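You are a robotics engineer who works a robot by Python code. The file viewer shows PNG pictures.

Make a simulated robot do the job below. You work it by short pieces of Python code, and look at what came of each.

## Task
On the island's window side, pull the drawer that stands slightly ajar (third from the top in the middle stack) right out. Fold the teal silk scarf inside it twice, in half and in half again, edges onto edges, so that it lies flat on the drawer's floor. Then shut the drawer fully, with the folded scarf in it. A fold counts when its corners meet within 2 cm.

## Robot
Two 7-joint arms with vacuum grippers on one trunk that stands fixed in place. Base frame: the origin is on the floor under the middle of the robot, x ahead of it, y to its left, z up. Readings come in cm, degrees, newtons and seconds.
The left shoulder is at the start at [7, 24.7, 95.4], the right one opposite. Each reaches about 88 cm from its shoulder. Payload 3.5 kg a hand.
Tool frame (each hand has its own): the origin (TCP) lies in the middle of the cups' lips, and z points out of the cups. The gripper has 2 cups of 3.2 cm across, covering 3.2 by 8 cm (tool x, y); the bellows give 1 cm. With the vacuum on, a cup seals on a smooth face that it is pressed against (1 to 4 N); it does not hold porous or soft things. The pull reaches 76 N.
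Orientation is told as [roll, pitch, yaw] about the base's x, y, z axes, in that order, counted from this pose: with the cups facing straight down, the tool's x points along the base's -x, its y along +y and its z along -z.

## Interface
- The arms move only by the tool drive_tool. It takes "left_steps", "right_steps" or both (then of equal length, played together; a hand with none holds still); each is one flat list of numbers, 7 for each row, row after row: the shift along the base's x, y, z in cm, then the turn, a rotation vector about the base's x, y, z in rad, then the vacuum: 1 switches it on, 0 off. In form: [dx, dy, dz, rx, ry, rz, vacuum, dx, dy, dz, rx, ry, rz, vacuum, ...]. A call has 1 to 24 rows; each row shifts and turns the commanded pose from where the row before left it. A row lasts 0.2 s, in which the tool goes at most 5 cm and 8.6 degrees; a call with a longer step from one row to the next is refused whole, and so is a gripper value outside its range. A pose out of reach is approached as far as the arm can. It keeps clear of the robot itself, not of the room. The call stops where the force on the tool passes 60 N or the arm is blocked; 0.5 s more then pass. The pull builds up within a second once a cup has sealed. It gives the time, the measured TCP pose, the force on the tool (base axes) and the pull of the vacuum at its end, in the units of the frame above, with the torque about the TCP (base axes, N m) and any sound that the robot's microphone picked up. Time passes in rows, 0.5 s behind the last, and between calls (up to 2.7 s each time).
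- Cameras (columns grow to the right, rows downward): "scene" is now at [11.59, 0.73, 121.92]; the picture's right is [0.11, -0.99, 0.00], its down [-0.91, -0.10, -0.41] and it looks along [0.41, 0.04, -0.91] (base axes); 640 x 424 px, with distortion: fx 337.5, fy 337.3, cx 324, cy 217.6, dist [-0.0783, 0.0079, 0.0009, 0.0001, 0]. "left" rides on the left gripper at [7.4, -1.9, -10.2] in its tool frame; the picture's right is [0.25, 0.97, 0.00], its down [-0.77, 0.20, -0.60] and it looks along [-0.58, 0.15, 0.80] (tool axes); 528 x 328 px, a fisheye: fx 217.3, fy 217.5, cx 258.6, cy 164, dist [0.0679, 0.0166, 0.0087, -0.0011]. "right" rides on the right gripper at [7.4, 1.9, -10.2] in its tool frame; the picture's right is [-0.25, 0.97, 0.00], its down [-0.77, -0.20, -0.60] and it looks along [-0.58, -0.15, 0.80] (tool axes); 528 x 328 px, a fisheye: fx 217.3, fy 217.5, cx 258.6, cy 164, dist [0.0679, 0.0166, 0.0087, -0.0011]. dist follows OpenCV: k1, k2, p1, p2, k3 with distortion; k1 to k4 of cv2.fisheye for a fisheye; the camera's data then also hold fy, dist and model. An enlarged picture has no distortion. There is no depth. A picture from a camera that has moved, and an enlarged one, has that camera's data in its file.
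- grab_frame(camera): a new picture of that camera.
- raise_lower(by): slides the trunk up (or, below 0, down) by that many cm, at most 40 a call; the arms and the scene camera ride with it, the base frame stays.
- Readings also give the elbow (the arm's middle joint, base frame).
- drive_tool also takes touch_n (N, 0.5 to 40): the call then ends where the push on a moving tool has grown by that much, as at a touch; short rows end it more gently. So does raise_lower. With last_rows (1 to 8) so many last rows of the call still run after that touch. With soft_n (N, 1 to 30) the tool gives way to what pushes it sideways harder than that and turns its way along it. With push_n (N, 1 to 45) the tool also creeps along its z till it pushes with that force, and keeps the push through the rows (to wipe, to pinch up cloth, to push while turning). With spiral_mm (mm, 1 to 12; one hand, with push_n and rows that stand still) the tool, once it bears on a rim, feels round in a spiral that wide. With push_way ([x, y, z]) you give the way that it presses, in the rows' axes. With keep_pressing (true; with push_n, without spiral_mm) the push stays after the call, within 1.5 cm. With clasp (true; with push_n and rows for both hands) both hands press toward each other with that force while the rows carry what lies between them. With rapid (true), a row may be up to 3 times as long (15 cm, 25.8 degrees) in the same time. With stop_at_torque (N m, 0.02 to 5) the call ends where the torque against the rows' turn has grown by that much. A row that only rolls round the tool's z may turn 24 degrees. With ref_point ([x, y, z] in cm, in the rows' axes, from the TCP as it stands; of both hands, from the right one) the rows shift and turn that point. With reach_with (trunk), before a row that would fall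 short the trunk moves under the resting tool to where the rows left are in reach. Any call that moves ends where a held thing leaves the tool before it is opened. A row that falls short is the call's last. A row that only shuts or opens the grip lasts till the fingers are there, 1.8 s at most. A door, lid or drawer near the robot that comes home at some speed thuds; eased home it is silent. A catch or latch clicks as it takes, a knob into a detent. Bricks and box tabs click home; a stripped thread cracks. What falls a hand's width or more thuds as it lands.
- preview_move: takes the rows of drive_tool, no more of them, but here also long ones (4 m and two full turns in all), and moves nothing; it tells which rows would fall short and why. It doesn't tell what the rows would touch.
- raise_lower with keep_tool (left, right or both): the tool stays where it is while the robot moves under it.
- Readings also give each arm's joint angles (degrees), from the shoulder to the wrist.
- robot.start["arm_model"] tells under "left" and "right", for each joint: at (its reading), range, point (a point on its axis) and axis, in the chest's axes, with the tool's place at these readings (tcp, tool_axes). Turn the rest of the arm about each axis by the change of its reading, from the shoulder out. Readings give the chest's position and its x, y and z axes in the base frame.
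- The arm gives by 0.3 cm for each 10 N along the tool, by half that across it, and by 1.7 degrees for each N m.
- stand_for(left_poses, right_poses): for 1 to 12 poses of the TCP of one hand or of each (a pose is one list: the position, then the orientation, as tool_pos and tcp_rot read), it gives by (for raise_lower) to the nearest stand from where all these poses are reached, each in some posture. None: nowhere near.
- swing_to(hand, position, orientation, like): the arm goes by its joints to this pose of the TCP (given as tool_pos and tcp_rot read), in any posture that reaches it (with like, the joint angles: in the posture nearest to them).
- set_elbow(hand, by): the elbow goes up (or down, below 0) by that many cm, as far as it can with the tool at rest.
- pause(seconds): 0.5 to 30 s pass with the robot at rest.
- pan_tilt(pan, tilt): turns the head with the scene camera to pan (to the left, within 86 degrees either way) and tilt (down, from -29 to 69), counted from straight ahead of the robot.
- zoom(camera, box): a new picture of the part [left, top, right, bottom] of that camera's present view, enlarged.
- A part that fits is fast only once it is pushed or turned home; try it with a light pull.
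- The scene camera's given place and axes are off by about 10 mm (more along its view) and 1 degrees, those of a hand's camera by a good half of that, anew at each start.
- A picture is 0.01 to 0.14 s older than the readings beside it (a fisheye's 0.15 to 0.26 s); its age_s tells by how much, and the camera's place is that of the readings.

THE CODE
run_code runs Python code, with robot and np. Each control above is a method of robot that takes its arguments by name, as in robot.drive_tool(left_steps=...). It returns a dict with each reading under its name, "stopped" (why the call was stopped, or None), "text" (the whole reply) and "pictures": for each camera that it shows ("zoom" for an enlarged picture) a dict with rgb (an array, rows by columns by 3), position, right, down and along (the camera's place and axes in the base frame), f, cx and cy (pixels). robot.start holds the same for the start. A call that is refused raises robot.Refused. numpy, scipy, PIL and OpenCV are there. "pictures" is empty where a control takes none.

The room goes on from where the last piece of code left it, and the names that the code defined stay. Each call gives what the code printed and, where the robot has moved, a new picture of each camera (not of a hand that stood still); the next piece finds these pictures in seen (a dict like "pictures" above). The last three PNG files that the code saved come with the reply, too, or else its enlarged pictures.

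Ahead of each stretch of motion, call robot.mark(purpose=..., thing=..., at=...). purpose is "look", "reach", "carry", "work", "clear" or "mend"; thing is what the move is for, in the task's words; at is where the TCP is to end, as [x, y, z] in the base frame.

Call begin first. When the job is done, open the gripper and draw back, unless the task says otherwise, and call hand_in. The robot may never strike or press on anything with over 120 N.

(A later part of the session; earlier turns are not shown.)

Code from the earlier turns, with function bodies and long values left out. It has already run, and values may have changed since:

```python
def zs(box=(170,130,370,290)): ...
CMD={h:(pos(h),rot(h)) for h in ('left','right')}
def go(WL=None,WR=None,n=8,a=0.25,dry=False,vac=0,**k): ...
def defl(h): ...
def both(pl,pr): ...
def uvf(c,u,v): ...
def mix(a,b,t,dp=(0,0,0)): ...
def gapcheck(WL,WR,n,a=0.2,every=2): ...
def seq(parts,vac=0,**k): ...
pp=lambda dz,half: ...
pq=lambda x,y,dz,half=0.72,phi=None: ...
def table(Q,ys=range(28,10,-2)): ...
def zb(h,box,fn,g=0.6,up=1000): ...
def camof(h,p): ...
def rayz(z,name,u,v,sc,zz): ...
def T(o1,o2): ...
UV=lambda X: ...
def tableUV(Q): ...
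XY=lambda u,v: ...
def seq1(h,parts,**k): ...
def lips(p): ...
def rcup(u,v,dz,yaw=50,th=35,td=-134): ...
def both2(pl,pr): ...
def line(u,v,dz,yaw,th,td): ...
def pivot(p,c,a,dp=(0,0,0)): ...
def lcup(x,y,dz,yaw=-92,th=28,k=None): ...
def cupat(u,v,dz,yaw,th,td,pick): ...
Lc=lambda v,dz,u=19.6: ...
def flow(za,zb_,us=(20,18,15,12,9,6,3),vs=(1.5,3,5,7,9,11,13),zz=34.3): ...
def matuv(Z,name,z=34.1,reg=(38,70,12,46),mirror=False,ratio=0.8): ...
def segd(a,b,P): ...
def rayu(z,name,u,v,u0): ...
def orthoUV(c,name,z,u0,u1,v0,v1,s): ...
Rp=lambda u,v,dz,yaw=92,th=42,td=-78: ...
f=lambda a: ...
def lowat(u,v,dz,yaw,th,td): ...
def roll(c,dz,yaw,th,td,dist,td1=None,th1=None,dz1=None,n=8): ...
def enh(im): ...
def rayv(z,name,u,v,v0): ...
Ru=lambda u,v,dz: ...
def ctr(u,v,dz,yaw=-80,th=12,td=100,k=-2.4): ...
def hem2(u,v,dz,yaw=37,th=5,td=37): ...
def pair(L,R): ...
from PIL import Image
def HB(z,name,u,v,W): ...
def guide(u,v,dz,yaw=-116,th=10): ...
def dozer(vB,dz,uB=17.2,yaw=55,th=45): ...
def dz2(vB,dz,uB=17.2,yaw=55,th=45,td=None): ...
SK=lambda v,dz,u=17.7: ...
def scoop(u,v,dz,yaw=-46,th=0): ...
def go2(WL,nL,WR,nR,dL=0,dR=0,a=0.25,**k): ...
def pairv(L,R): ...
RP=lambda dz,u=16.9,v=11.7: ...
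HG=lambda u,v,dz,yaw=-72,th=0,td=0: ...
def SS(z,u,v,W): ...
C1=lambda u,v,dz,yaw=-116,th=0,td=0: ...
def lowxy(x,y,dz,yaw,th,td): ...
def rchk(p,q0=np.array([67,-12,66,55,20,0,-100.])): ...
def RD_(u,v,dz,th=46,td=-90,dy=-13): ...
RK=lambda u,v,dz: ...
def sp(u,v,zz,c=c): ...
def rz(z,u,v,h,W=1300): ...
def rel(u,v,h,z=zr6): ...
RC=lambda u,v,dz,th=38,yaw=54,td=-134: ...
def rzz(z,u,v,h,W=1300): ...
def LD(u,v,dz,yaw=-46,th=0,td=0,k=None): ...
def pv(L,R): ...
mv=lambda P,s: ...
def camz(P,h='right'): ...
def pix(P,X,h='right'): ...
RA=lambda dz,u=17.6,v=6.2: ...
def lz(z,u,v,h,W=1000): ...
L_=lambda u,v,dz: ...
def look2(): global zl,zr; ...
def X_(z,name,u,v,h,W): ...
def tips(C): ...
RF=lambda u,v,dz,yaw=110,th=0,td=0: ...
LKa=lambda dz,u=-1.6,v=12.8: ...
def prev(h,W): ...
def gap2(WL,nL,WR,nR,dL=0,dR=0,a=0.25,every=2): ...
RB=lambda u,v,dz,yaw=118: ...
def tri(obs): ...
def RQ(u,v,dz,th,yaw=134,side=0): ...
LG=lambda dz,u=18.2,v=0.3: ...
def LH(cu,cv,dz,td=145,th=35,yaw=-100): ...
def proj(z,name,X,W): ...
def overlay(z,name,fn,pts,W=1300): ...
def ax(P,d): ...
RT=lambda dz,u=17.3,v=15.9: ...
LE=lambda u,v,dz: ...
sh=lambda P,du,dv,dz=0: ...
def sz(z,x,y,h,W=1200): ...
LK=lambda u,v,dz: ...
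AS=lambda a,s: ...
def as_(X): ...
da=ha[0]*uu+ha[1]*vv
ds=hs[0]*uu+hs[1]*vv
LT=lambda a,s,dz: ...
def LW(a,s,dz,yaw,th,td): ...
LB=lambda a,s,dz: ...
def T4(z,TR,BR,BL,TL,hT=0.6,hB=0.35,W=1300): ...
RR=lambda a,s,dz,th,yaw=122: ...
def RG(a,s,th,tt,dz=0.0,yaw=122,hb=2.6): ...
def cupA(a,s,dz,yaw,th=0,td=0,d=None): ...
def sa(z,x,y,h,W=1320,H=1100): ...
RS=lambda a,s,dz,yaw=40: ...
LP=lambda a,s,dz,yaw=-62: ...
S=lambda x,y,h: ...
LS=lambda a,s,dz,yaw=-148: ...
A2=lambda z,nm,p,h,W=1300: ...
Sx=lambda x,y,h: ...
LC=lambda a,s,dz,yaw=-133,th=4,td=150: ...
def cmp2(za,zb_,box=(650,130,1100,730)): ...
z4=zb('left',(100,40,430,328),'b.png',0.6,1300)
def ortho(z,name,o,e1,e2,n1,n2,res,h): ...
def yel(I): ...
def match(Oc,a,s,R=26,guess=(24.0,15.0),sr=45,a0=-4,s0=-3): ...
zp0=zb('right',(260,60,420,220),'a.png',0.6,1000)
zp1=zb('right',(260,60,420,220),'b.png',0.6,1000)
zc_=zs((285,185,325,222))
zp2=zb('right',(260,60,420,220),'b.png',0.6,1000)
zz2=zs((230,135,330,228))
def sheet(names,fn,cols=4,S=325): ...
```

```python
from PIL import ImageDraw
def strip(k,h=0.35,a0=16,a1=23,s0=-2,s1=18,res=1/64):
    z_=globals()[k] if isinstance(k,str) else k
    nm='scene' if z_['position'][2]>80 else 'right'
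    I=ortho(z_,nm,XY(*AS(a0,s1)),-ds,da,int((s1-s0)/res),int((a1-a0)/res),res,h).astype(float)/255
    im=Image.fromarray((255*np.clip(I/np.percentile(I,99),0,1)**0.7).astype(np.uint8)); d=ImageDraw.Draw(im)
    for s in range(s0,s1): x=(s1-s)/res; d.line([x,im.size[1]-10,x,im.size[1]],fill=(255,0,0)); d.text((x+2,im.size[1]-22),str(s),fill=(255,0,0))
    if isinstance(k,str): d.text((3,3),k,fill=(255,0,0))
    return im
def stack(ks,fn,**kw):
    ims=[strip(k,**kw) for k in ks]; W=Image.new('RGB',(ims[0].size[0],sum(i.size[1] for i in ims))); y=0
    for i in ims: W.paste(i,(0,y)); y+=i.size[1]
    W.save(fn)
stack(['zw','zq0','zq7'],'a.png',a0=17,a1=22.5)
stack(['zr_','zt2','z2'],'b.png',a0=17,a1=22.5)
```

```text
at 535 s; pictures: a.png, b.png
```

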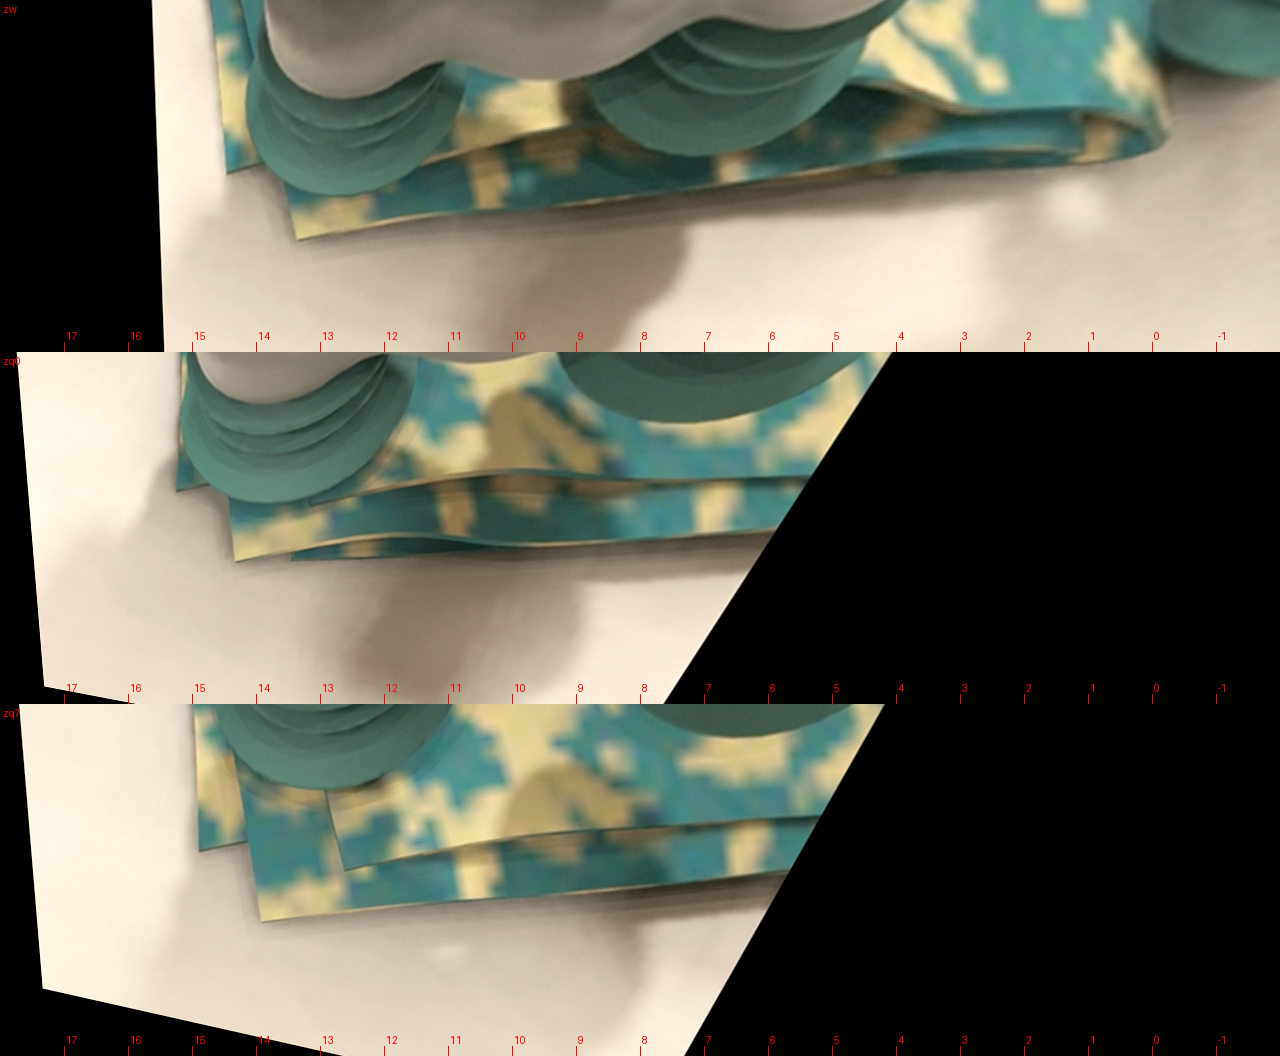

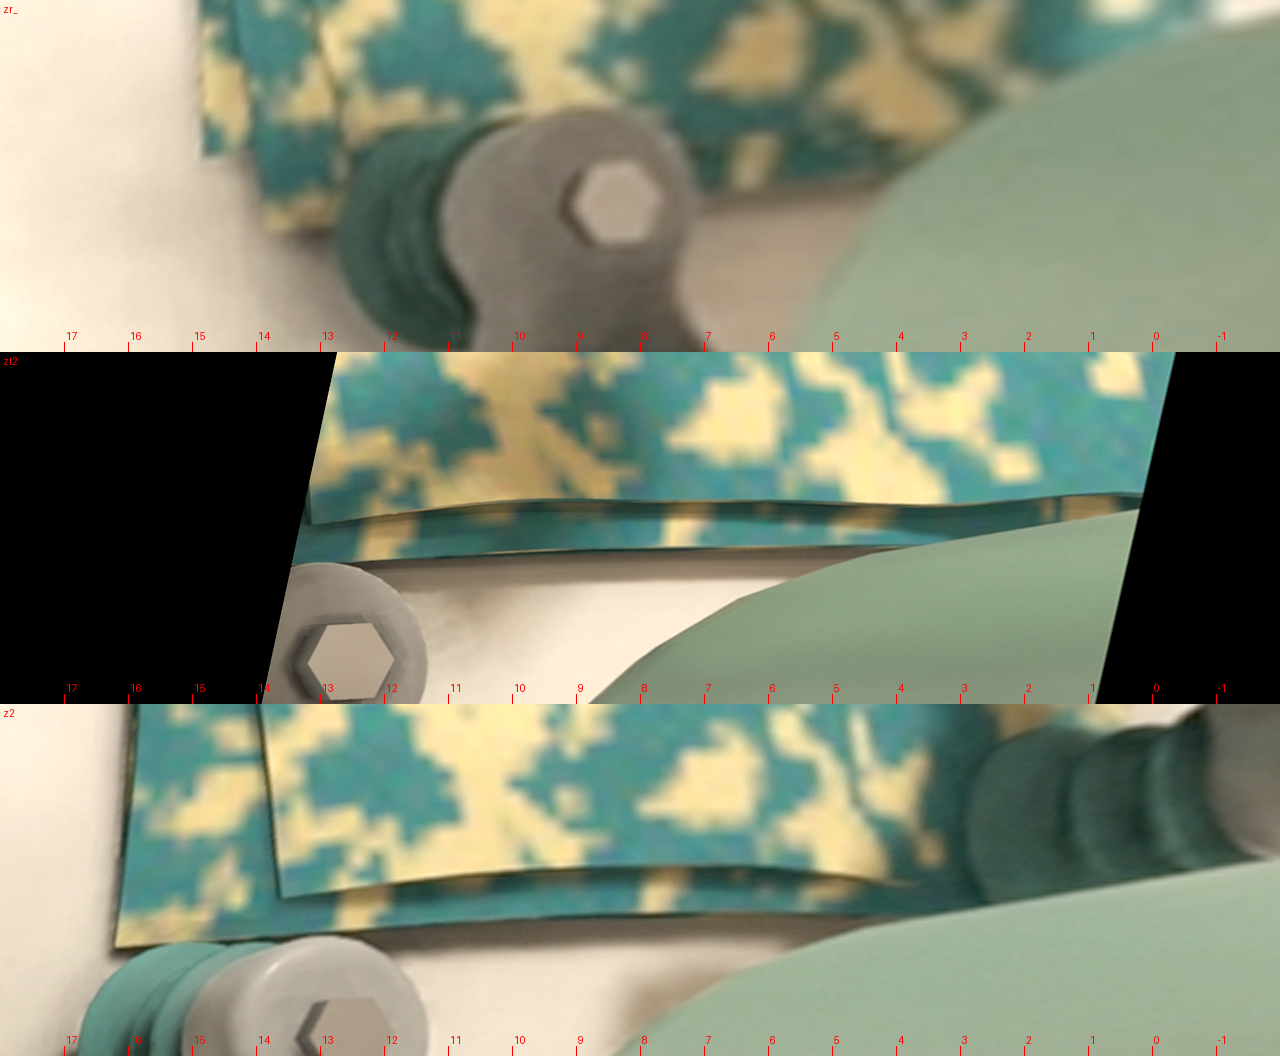

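```python
for nm,L in (('LC',CMD['left']),('LB',LB(19.0,-0.3,-0.1))):
    for th,tt in ((0,0),(0,8),(20,20)):
        o=pv(L,RG(19.7,14.4,-th,-tt,0)); o2=pv(L,RG(19.7,14.4,th,tt,0))
        print(nm,th,tt,round(o[0],1),o[1],round(o2[0],1),o2[1],o2[3],round(o2[5],2))
P=RG(19.7,14.4,20,20,0); print(as_(P[0]),[as_(l) for l in lips(P)], as_(P[0]+P[1].apply([0,0,10])))
for yaw in (-133,-120,-108,-95):
  for th,td in ((4,150),(10,30),(10,60),(10,90),(10,120),(15,60),(15,90),(15,120),(15,150)):
    L=cupA(19.2,1.0,-0.7,yaw,th,td,d=da); o=pv(L,RG(19.7,14.4,0,0,0))
    print(yaw,th,td,round(o[0],1),o[1],o[2],round(o[4],2),o[6].round(0)[4:])
```

```text
LC 0 0 0.3 (29, 8) 0.3 (29, 8) (7.9, 'cab', 11) 0.18
LC 0 8 -1.6 (29, 8) 0.7 (11, 12) (8.0, 'wallR', 9) 0.0
LC 20 20 -3.7 (30, 8) 2.4 (11, 1) (6.6, 'wallR', 9) 0.0
LB 0 0 0.7 (30, 8) 0.7 (30, 8) (7.9, 'cab', 11) 0.18
LB 0 8 -1.1 (30, 8) 2.6 (30, 30) (8.0, 'wallR', 9) 0.0
LB 20 20 -3.0 (30, 8) 5.2 (11, 1) (6.6, 'wallR', 9) 0.0
[19.72 10.64  1.47] [array([19.7, 14.4,  0.1]), array([19.73,  9.89,  1.74])] [19.7  14.06 10.87]
-133 4 150 -0.0 (11, 12) (3.7, 'h2', 13) 0.0 [  36.   -9. -155.]
-133 10 30 1.1 (11, 12) (0.4, 'h2', 13) 0.0 [  38.  -29. -160.]
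-133 10 60 1.3 (11, 12) (1.4, 'h2', 13) 0.0 [  35.  -24. -160.]
-133 10 90 1.3 (11, 12) (2.8, 'h2', 14) 0.0 [  32.  -16. -159.]
-133 10 120 0.9 (11, 12) (4.2, 'h2', 14) 0.0 [  30.   -8. -158.]
-133 15 60 2.1 (11, 12) (0.9, 'h2', 13) 0.0 [  33.  -29. -161.]
-133 15 90 2.0 (11, 12) (3.0, 'h2', 14) 0.0 [  28.  -18. -161.]
-133 15 120 1.0 (11, 11) (5.0, 'h2', 14) 0.0 [  26.   -6. -159.]
-133 15 150 0.0 (11, 11) (6.4, 'h2', 14) 0.0 [  28.    4. -157.]
-120 4 150 -0.8 (11, 12) (3.8, 'h2', 13) 0.0 [  39.   -7. -144.]
-120 10 30 0.6 (11, 12) (0.4, 'h2', 13) 0.0 [  42.  -27. -149.]
-120 10 60 0.6 (11, 12) (1.5, 'h2', 13) 0.0 [  38.  -22. -149.]
-120 10 90 0.5 (11, 12) (3.0, 'h2', 13) 0.0 [  35.  -15. -148.]
-120 10 120 0.1 (11, 12) (4.4, 'h2', 14) 0.0 [  33.   -7. -146.]
-120 15 60 1.4 (11, 12) (1.0, 'h2', 13) 0.0 [  36.  -27. -151.]
-120 15 90 1.2 (11, 12) (3.1, 'h2', 13) 0.0 [  31.  -17. -150.]
-120 15 120 0.7 (11, 12) (5.2, 'h2', 14) 0.0 [  29.   -5. -148.]
-120 15 150 -0.1 (11, 11) (6.6, 'h2', 13) 0.0 [  30.    5. -145.]
-108 4 150 -1.2 (11, 12) (3.8, 'h2', 13) 0.0 [  42.   -6. -133.]
-108 10 30 0.5 (11, 12) (0.4, 'h2', 13) 0.0 [  46.  -26. -139.]
-108 10 60 0.4 (11, 12) (1.5, 'h2', 13) 0.0 [  41.  -20. -138.]
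-108 10 90 0.1 (11, 12) (3.0, 'h2', 13) 0.0 [  37.  -13. -137.]
-108 10 120 -0.4 (11, 12) (4.4, 'h2', 13) 0.0 [  36.   -5. -136.]
-108 15 60 1.1 (11, 12) (0.9, 'h2', 13) 0.0 [  40.  -26. -141.]
-108 15 90 0.8 (11, 12) (3.2, 'h2', 13) 0.0 [  34.  -15. -139.]
-108 15 120 0.1 (11, 12) (5.3, 'h2', 13) 0.0 [  31.   -3. -137.]
-108 15 150 -0.8 (11, 12) (6.7, 'h2', 13) 0.0 [  33.    6. -134.]
-95 4 150 -1.4 (29, 8) (3.8, 'h2', 13) 0.0 [  44.   -4. -122.]
-95 10 30 0.8 (11, 12) (0.2, 'h2', 13) 0.0 [  49.  -24. -128.]
-95 10 60 0.5 (11, 12) (1.4, 'h2', 13) 0.0 [  44.  -19. -127.]
-95 10 90 0.0 (11, 12) (3.0, 'h2', 13) 0.0 [  40.  -12. -126.]
-95 10 120 -0.6 (11, 12) (4.4, 'h2', 13) 0.0 [  38.   -4. -124.]
-95 15 60 1.2 (11, 12) (0.8, 'h2', 13) 0.0 [  43.  -24. -130.]
-95 15 90 0.6 (11, 12) (3.2, 'h2', 13) 0.0 [  37.  -14. -128.]
-95 15 120 -0.2 (11, 12) (5.3, 'h2', 13) 0.0 [  34.   -2. -126.]
-95 15 150 -1.2 (11, 12) (6.7, 'h2', 13) 0.0 [  35.    8. -122.]
at 535 s; pictures: none, as the robot has not moved
```

```python
robot.mark(purpose='clear',thing='teal silk scarf',at=[float(v) for v in RS(21.2,18.0,0.6,35)[0]])
r=go(None,[RS(20.75,17.5,-0.05,35),RS(21.2,18.0,0.6,35)],n=7)
zp3=zb('right',(280,90,400,210),'a.png',0.6,1300)
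zz3=zs((190,135,330,228)); Image.fromarray(zz3['rgb']).resize((1280,844),Image.LANCZOS).save('c.png')
```

```text
t 536.7 stopped None chest [-0.05, -0.01, 80.56] []
  right [47.49, 4.49, 34.01] [0.0, -0.4, 34.8] F [0.4, -0.2, -0.8] T [-0.03, -0.03, 0.05] pull 0.1 q [74.1, -4.9, 72.4, 69.4, 69.1, 9.5, -49.9] el [40.95, -18.54, 69.85]
at 537 s; pictures: scene, right, a.png, c.png
```

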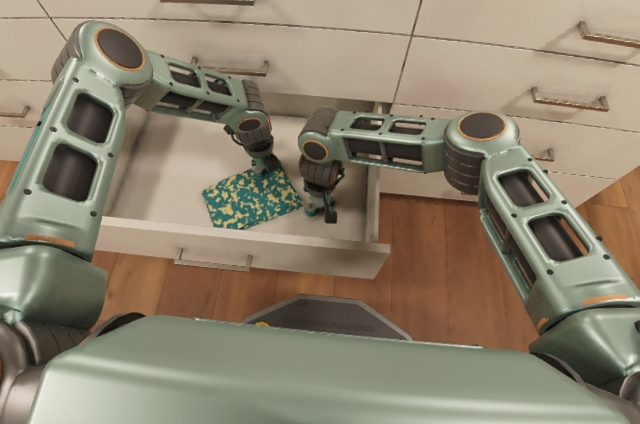

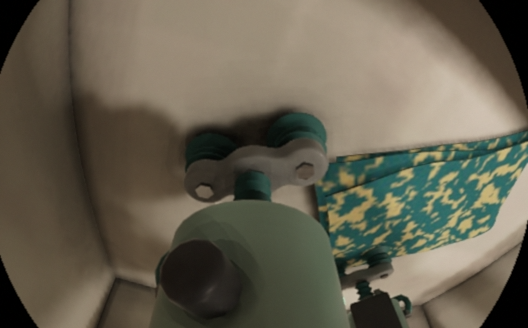

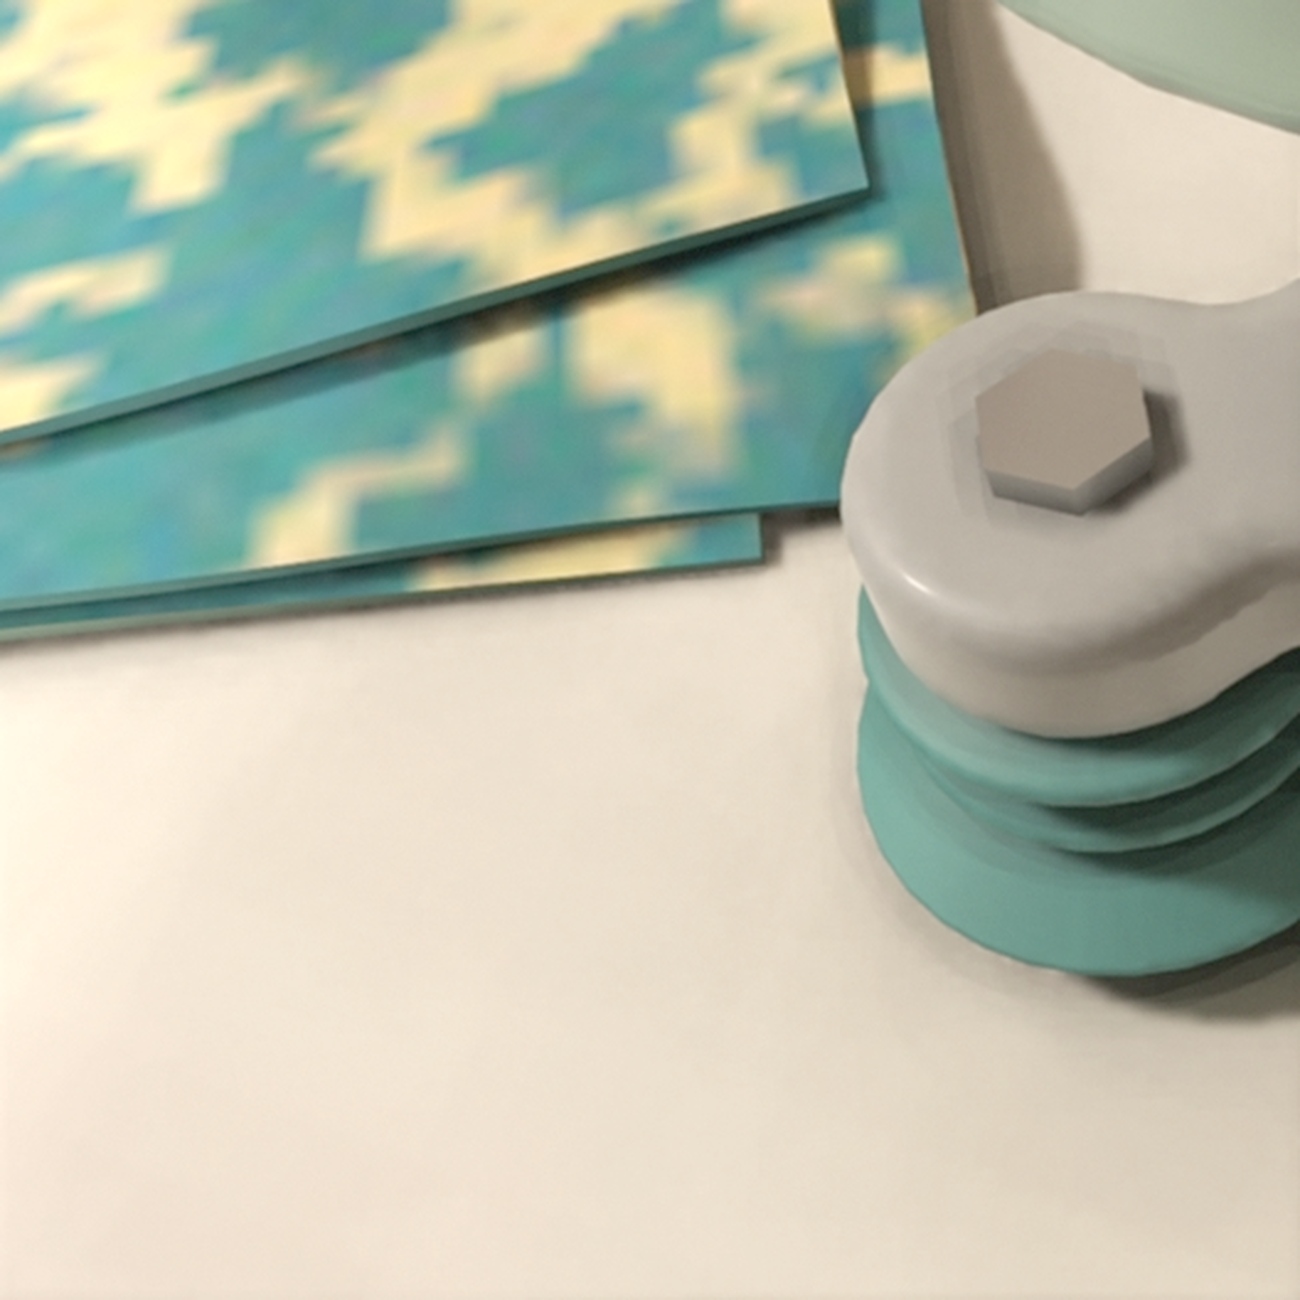

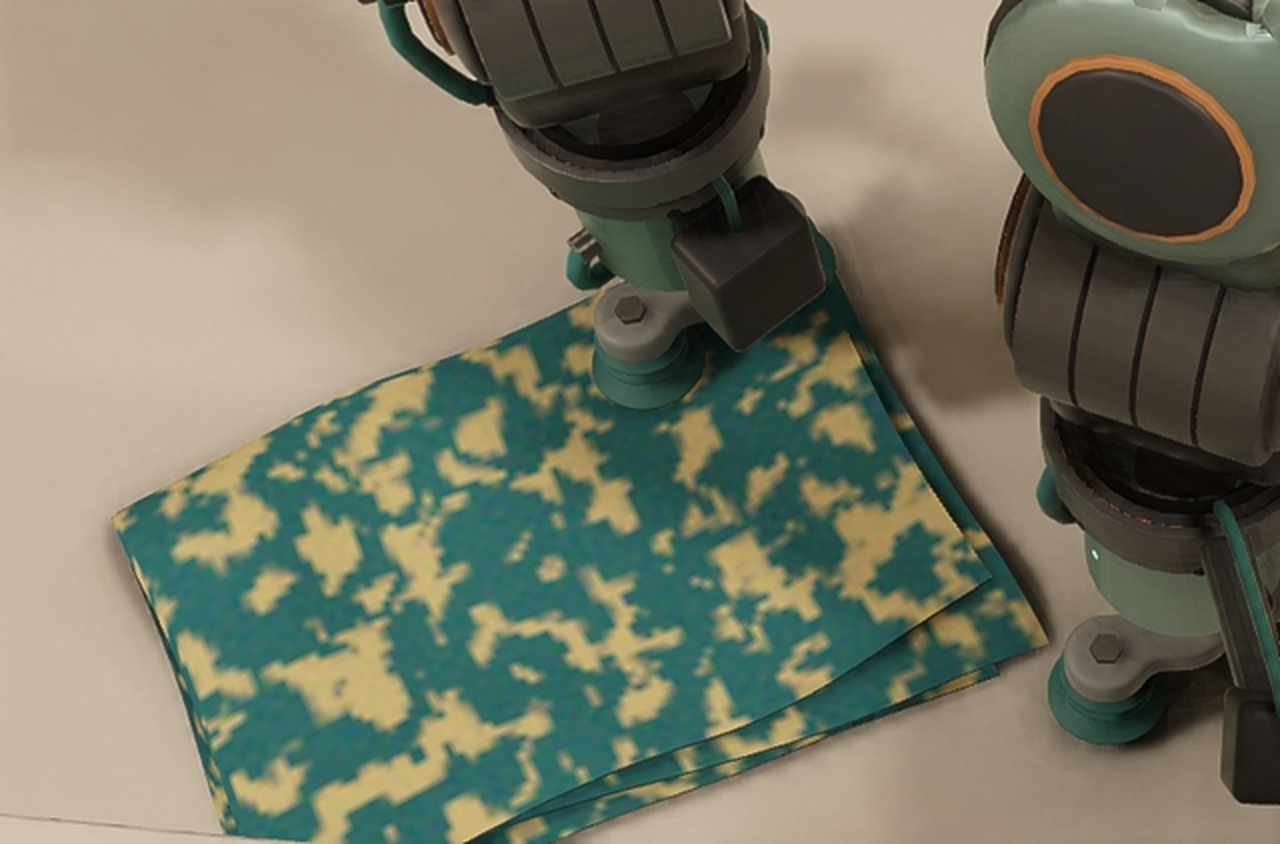

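```python
print('G',A2(z4,'left',(513,763),0.2),[A2(z4,'left',p,0.25) for p in [(620,818),(800,897),(1000,982)]])
print(A2(zp3,'right',(868,190),0.8),A2(zp3,'right',(840,503),0.35),A2(zp3,'right',(762,560),0.12),[A2(zp3,'right',p,0.7) for p in [(858,760),(950,920),(1110,975)]])
WL=[LC(18.8,1.0,0.5),LC(18.9,0.2,1.3),LB(19.0,-0.9,0.9),LB(19.0,-0.9,0.1)]
WR=[RG(19.7,17.9,6,6,1.0,60),RG(19.7,17.4,16,16,1.0,92),RG(19.65,16.95,25,25,0.6,120),RG(19.65,16.85,25,25,0.05,122)]
gap2(WL,16,WR,20,every=2)
```

```text
G [19.83, -0.38] [[16.91, -0.5], [13.08, -0.41], [9.69, -0.29]]
[19.79, 13.42] [19.46, 15.85] [18.9, 16.03] [[19.66, 18.04], [20.14, 19.16], [20.96, 19.65]]
2 [57.4 19.3 33.8] [47.6  4.6 34.1] gap 6.4 (3.7, 'h2', 14) (3.5, 'front', 9) lip 0.2 0.8 err 0.0 0.0
4 [58.5 19.6 35.1] [48.1  5.  34.3] gap 6.4 (2.5, 'h2', 15) (4.1, 'front', 9) lip 1.5 0.9 err 0.0 0.0
6 [60.2 19.5 35.5] [48.6  5.6 34.7] gap 6.3 (1.8, 'h2', 15) (5.2, 'front', 9) lip 1.7 1.1 err 0.0 0.0
8 [61.8 19.2 35.7] [49.1  6.3 35. ] gap 6.7 (2.0, 'h2', 15) (5.0, 'wallR', 9) lip 1.5 1.1 err 0.0 0.0
10 [63.1 19.  35.9] [49.4  7.2 35.3] gap 7.5 (2.7, 'h2', 15) (4.9, 'wallR', 9) lip 1.3 1.2 err 0.0 0.0
12 [64.  18.8 36. ] [49.6  8.1 35.5] gap 8.5 (3.5, 'h2', 15) (4.8, 'wallR', 9) lip 1.1 1.1 err 0.0 0.0
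14 [64.2 18.7 36. ] [49.5  8.9 35.6] gap 8.6 (3.7, 'h2', 14) (4.6, 'front', 17) lip 1.0 1.0 err 0.0 0.0
16 [64.2 18.7 35.2] [49.3  9.6 35.7] gap 8.0 (3.8, 'h2', 14) (3.6, 'front', 17) lip 0.2 0.8 err 0.0 0.0
18 [64.2 18.7 35.2] [49.3 10.2 35.7] gap 7.8 (3.8, 'h2', 14) (3.5, 'front', 17) lip 0.2 0.7 err 0.0 0.0
20 [64.2 18.7 35.2] [49.3 10.3 35.1] gap 7.9 (3.8, 'h2', 14) (3.6, 'front', 17) lip 0.2 0.1 err 0.0 0.0
every row is in reach
at 537 s; pictures: scene
```

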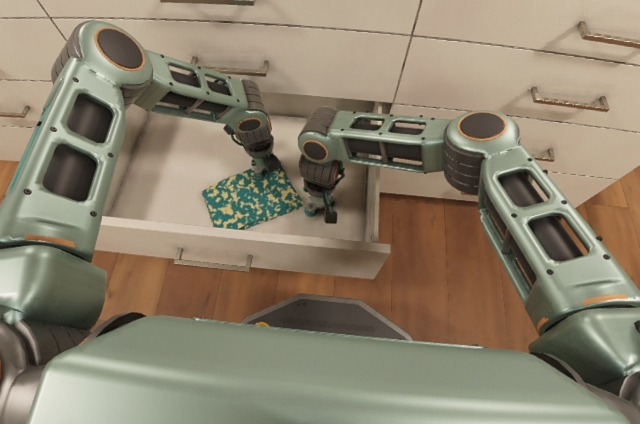

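```python
WL=[LC(18.8,1.0,0.5),LC(18.9,0.2,1.3,-127,11,158),LB(19.0,-0.9,0.9),LB(19.0,-0.85,0.05)]
robot.mark(purpose='reach',thing='teal silk scarf',at=[float(v) for v in WR[-1][0]])
r=go2(WL,16,WR,20)
zw1=zb('right',(160,70,370,280),'a.png',0.6,1300)
stack([zw1],'b.png',a0=16,a1=23)
zz4=zs((190,135,330,228)); Image.fromarray(zz4['rgb']).resize((1280,844),Image.LANCZOS).save('c.png')
```

```text
t 541.1 stopped None chest [0.01, -0.02, 80.07] []
  left [63.92, 18.52, 35.05] [24.9, 1.4, -107.6] F [-0.8, -0.2, -0.1] T [-0.03, 0.03, 0.0] pull 0.1 q [88.6, 21.3, 45.6, 79.0, 28.2, 11.7, -137.8] el [41.16, 35.62, 77.11]
  right [49.4, 10.41, 34.92] [-25.0, -0.2, 122.2] F [0.1, -0.5, 0.4] T [0.0, -0.03, -0.01] pull 0.1 q [86.7, -11.1, 49.5, 83.6, 38.4, 21.4, -118.1] el [41.32, -15.39, 76.05]
at 541 s; pictures: scene, right, left, a.png, b.png, c.png
```

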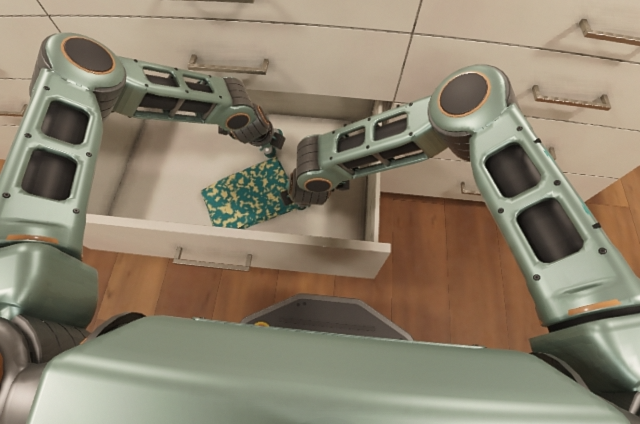

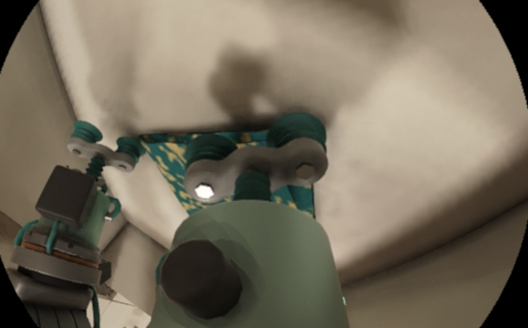

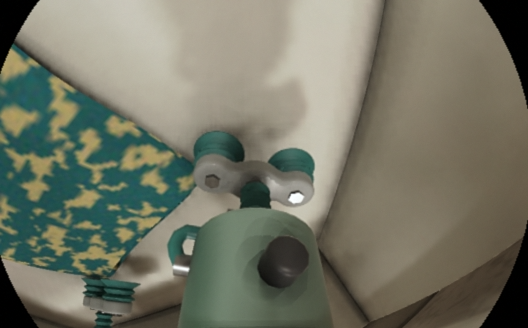

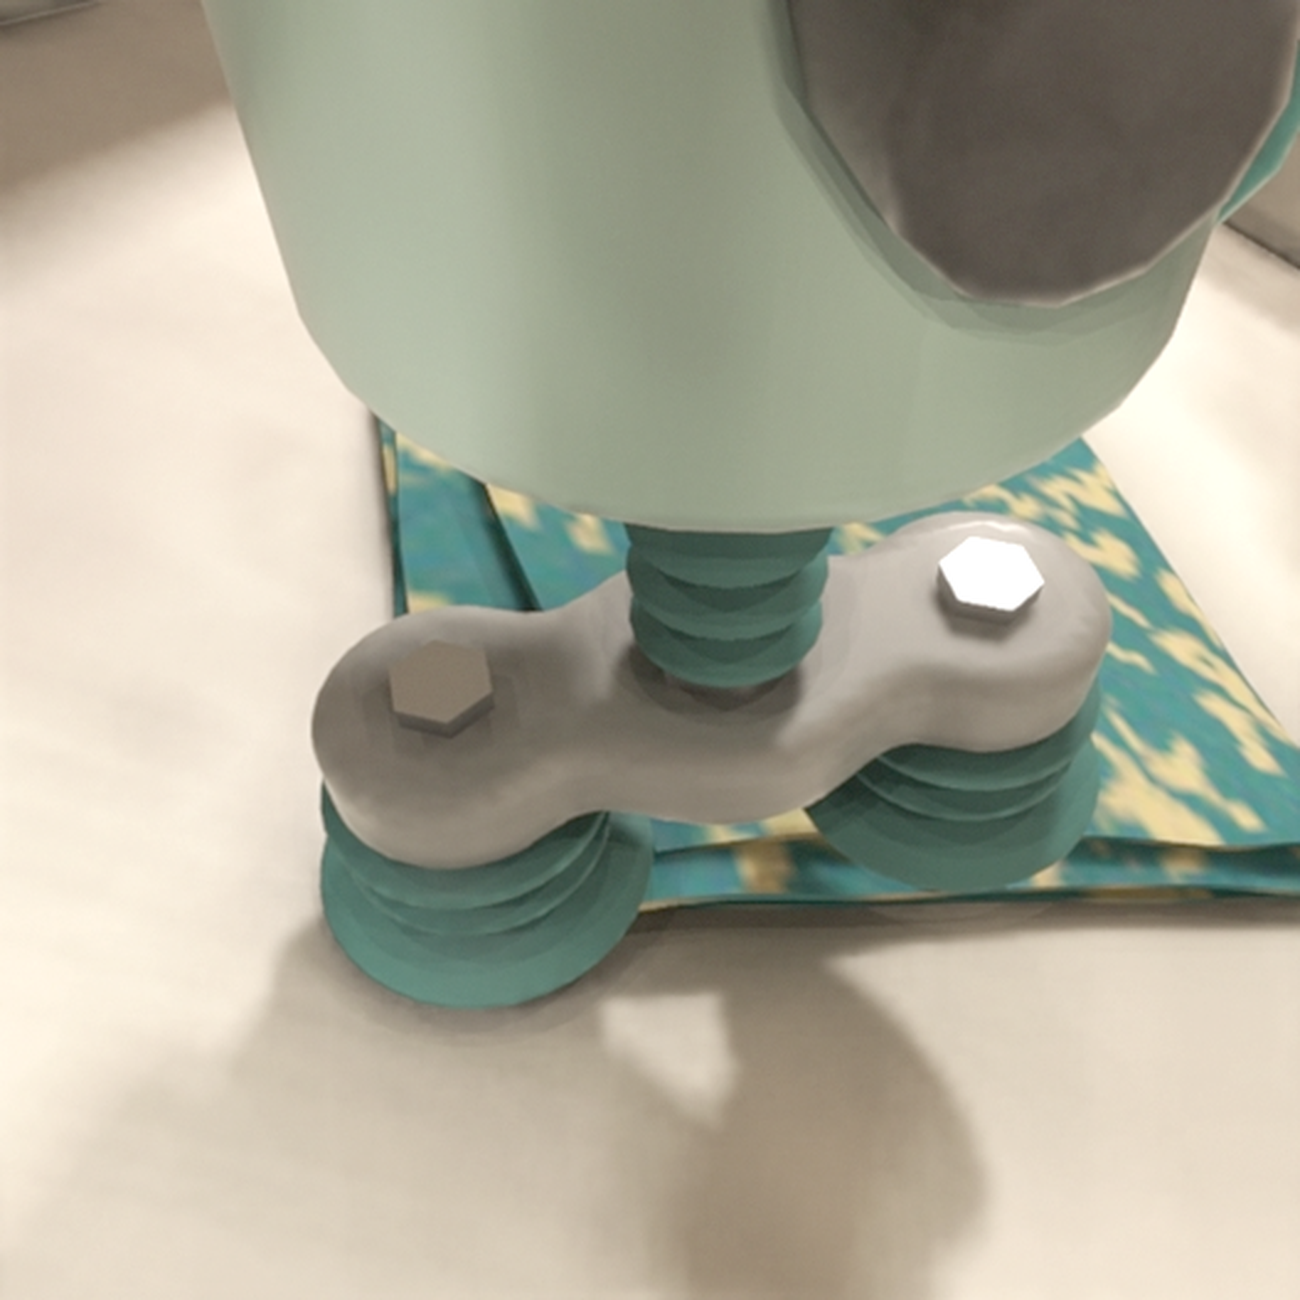

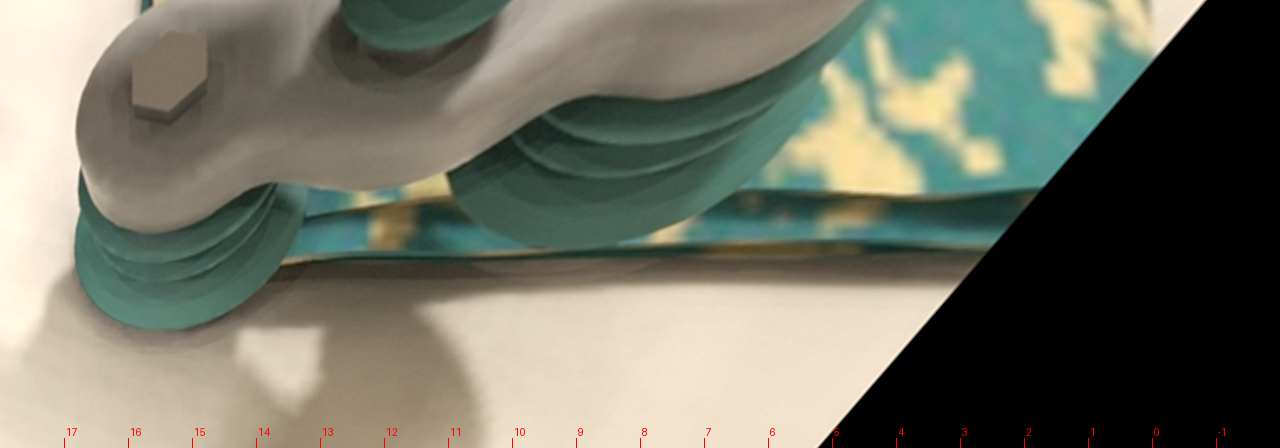

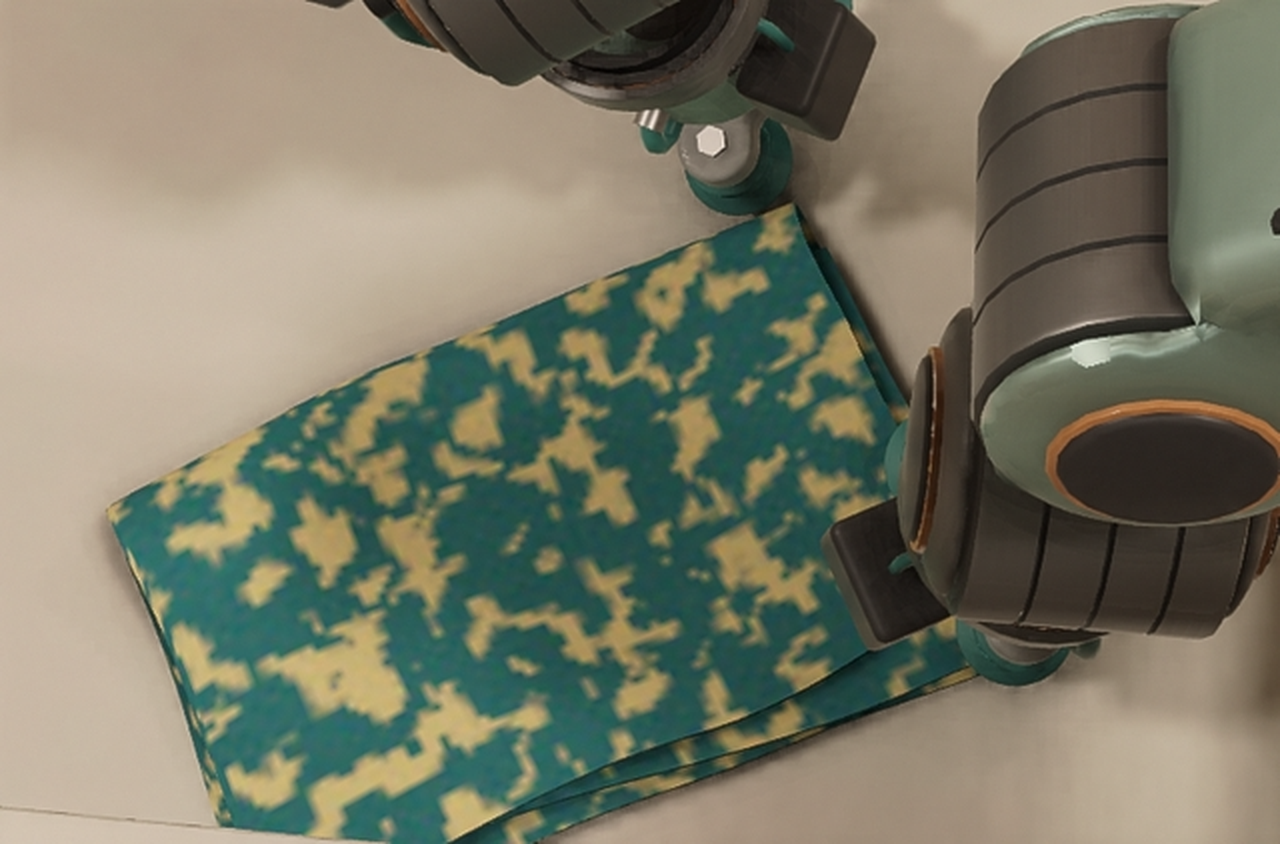

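```python
zg4=zb('right',(110,105,190,185),'a.png',0.6,1000)
P=RG(19.6,15.4,25,25,0.0); robot.mark(purpose='work',thing='teal silk scarf',at=[float(v) for v in P[0]])
r=go2([LB(19.0,-0.7,0.0)],4,[P],8)
zw2=zb('right',(115,45,345,275),'b.png',0.6,1300)
stack([zw1,zw2],'c.png',a0=16,a1=23)
```

```text
t 543.0 stopped None chest [0.01, -0.02, 80.07] []
  left [63.58, 18.56, 34.8] [24.8, 1.4, -107.6] F [0.6, 0.0, 0.1] T [0.01, -0.03, 0.04] pull 0.1 q [88.5, 21.3, 45.5, 79.3, 28.0, 12.0, -137.7] el [41.16, 35.62, 77.11]
  right [50.57, 11.1, 34.99] [-25.0, -0.2, 122.2] F [0.5, -0.5, -0.2] T [0.01, 0.01, 0.0] pull 0.0 q [86.5, -12.2, 49.4, 80.4, 38.1, 19.3, -119.1] el [41.02, -14.59, 76.11]
at 543 s; pictures: scene, right, a.png, b.png, c.png
```

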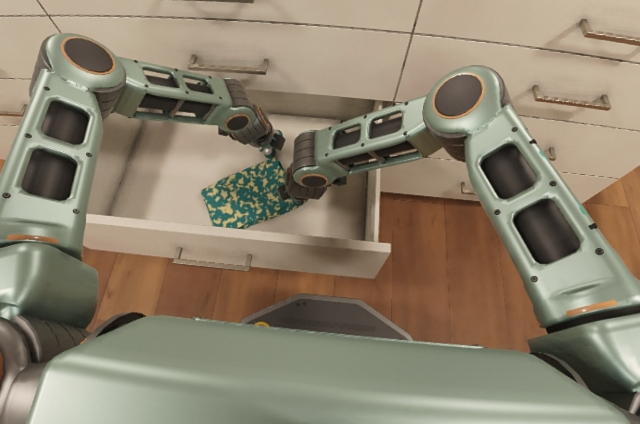

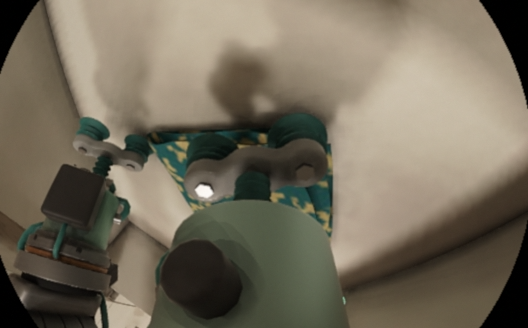

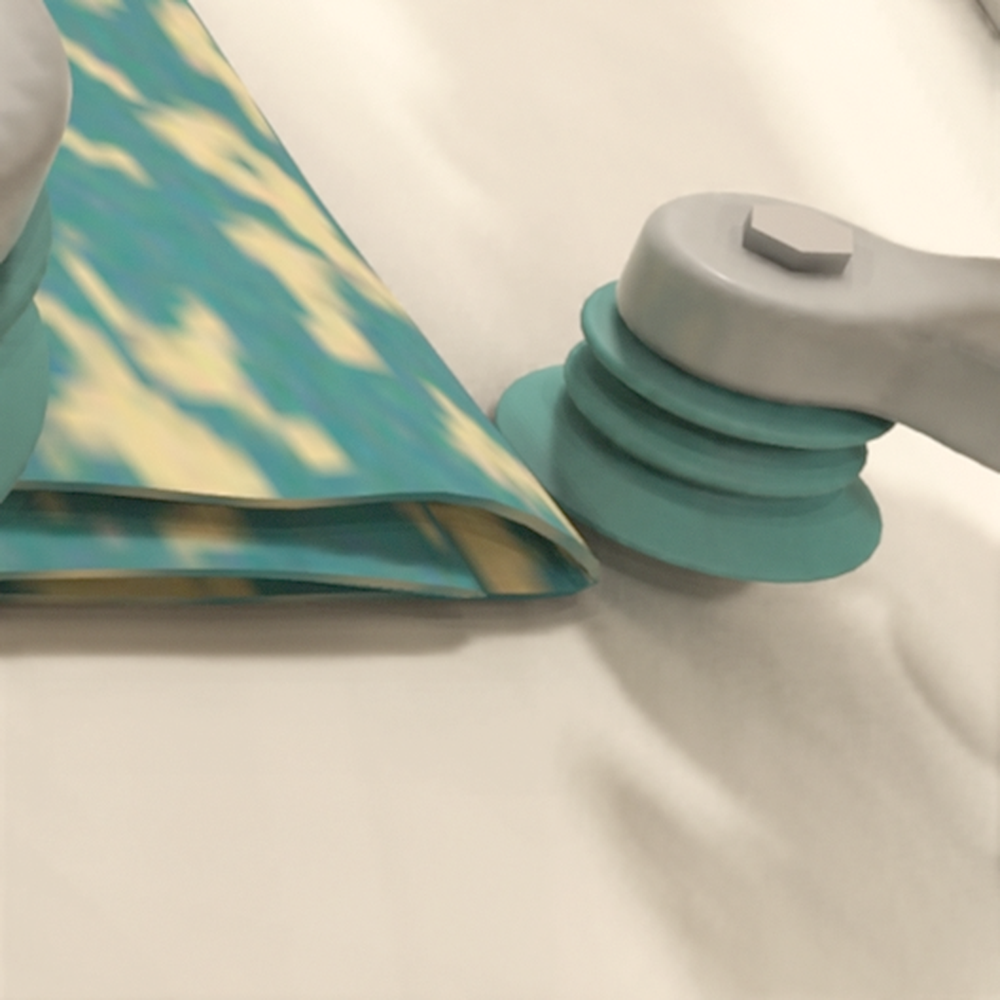

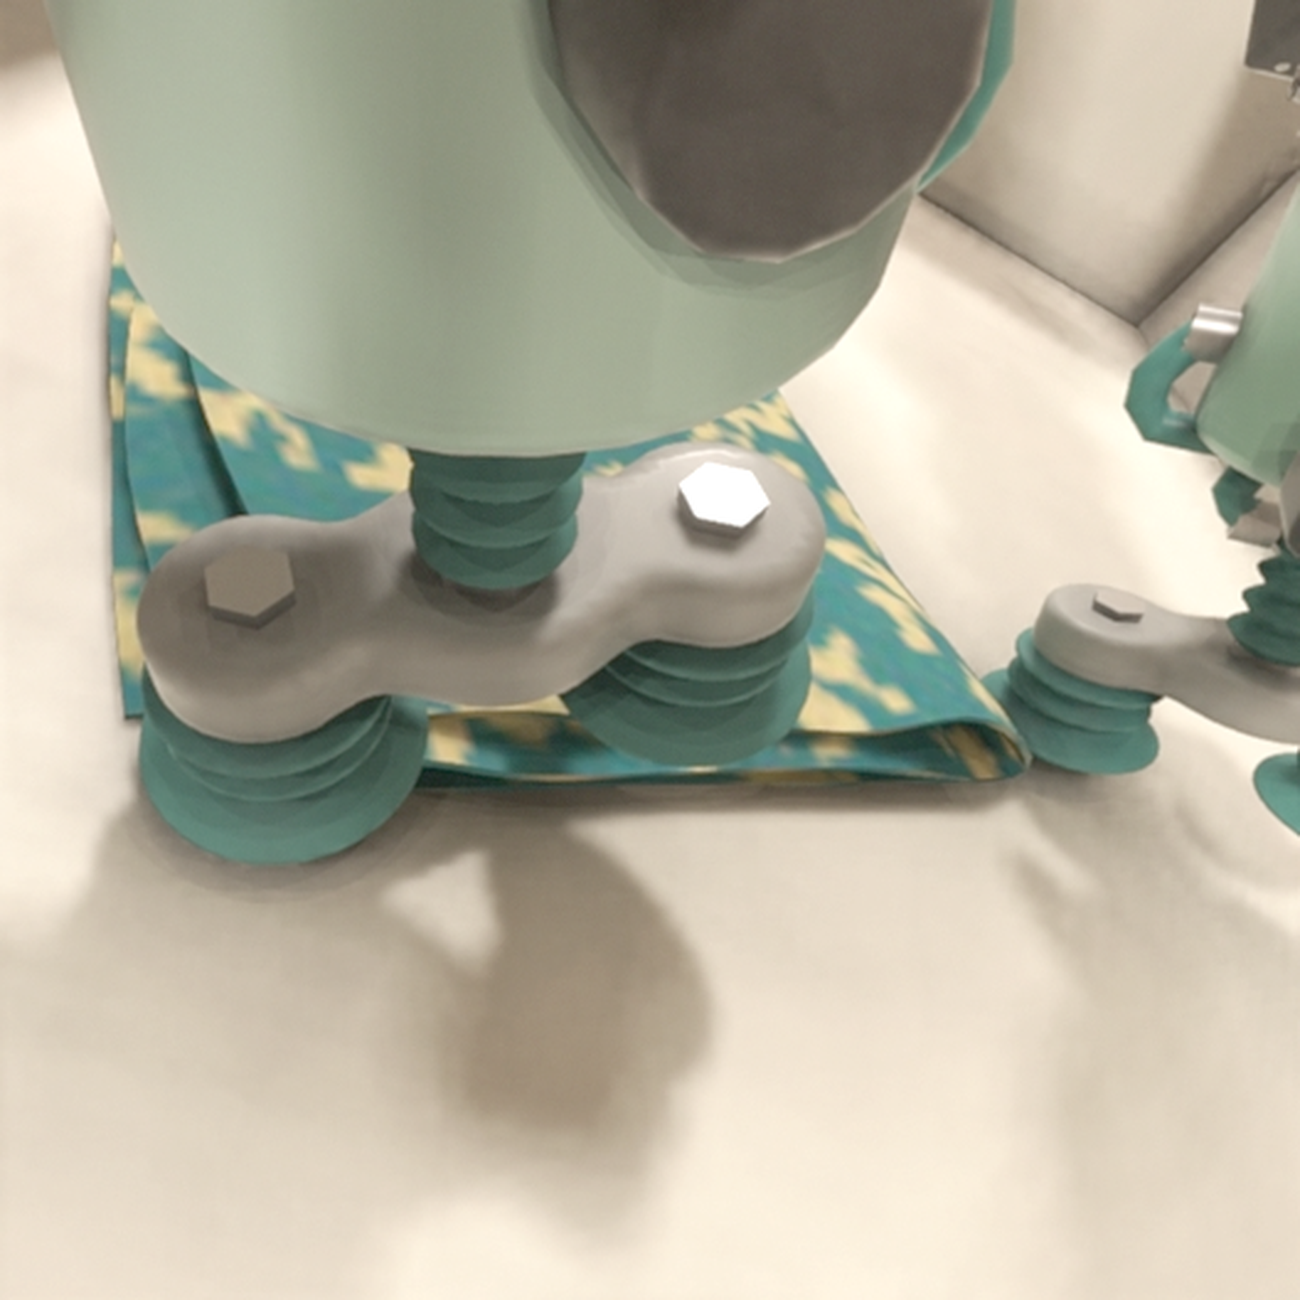

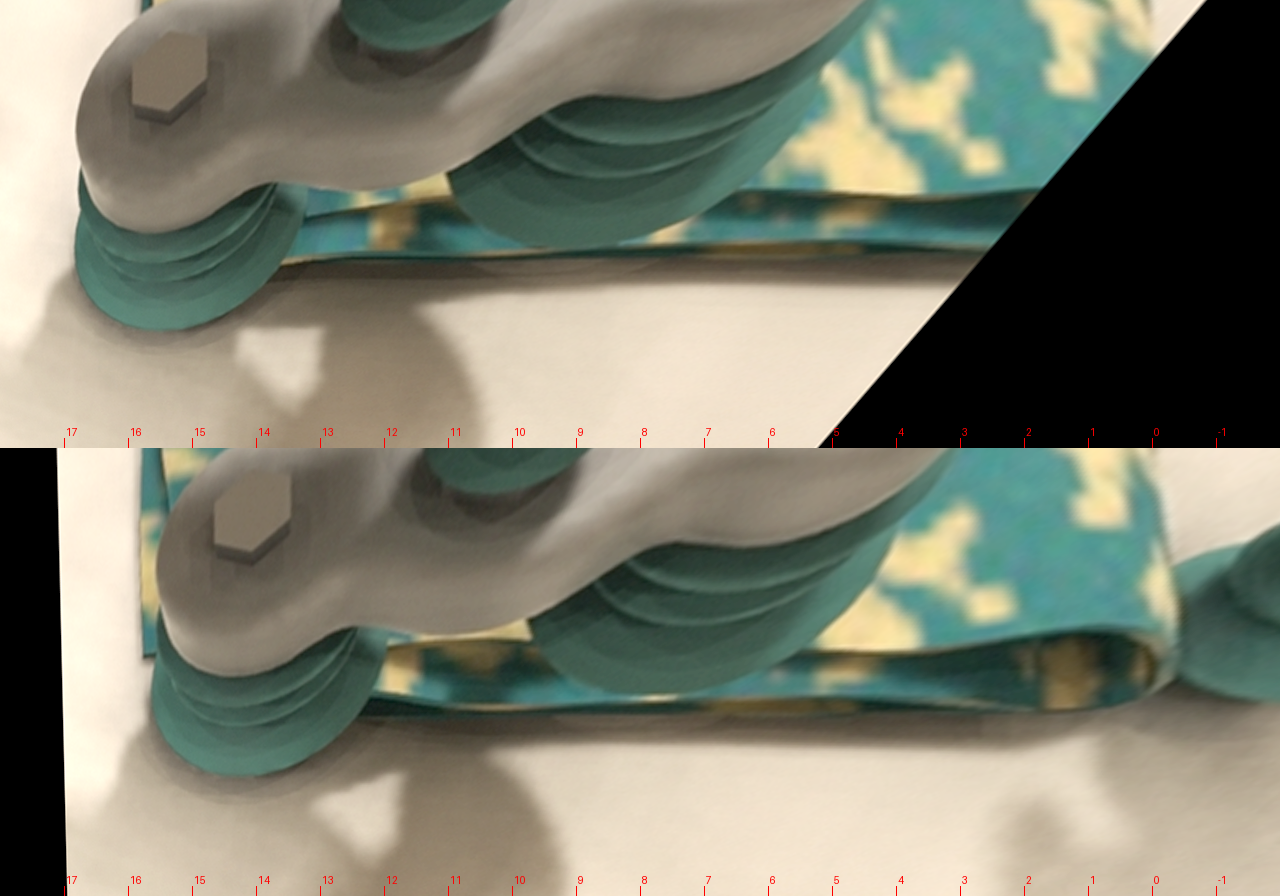

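```python
P=RG(19.4,15.1,25,25,-0.45); robot.mark(purpose='mend',thing='teal silk scarf',at=[float(v) for v in P[0]])
r=go(None,[RG(19.45,15.95,25,25,0.1),RG(19.4,16.0,25,25,-0.45)],n=5)
zw3=zb('right',(115,45,345,275),'a.png',0.6,1300)
r=go(None,[P],n=6)
zw4=zb('right',(115,45,345,275),'b.png',0.6,1300)
stack([zw3,zw4],'c.png',a0=16,a1=23)
```

```text
t 544.3 stopped None chest [0.01, -0.02, 80.07] []
  right [49.99, 10.96, 34.5] [-25.0, -0.2, 122.2] F [-0.7, -0.6, 1.5] T [-0.01, 0.04, -0.03] pull 0.0 q [86.1, -12.3, 49.0, 81.0, 37.8, 20.1, -118.6] el [41.14, -14.49, 75.64]
t 545.8 stopped None chest [0.11, -0.03, 80.67] []
  right [50.66, 11.43, 34.52] [-25.0, -0.2, 122.2] F [0.3, 0.3, 0.8] T [0.0, -0.02, 0.02] pull 0.1 q [84.5, -12.5, 49.9, 77.9, 38.1, 19.4, -120.9] el [40.95, -14.73, 75.4]
at 546 s; pictures: scene, right, a.png, b.png, c.png
```

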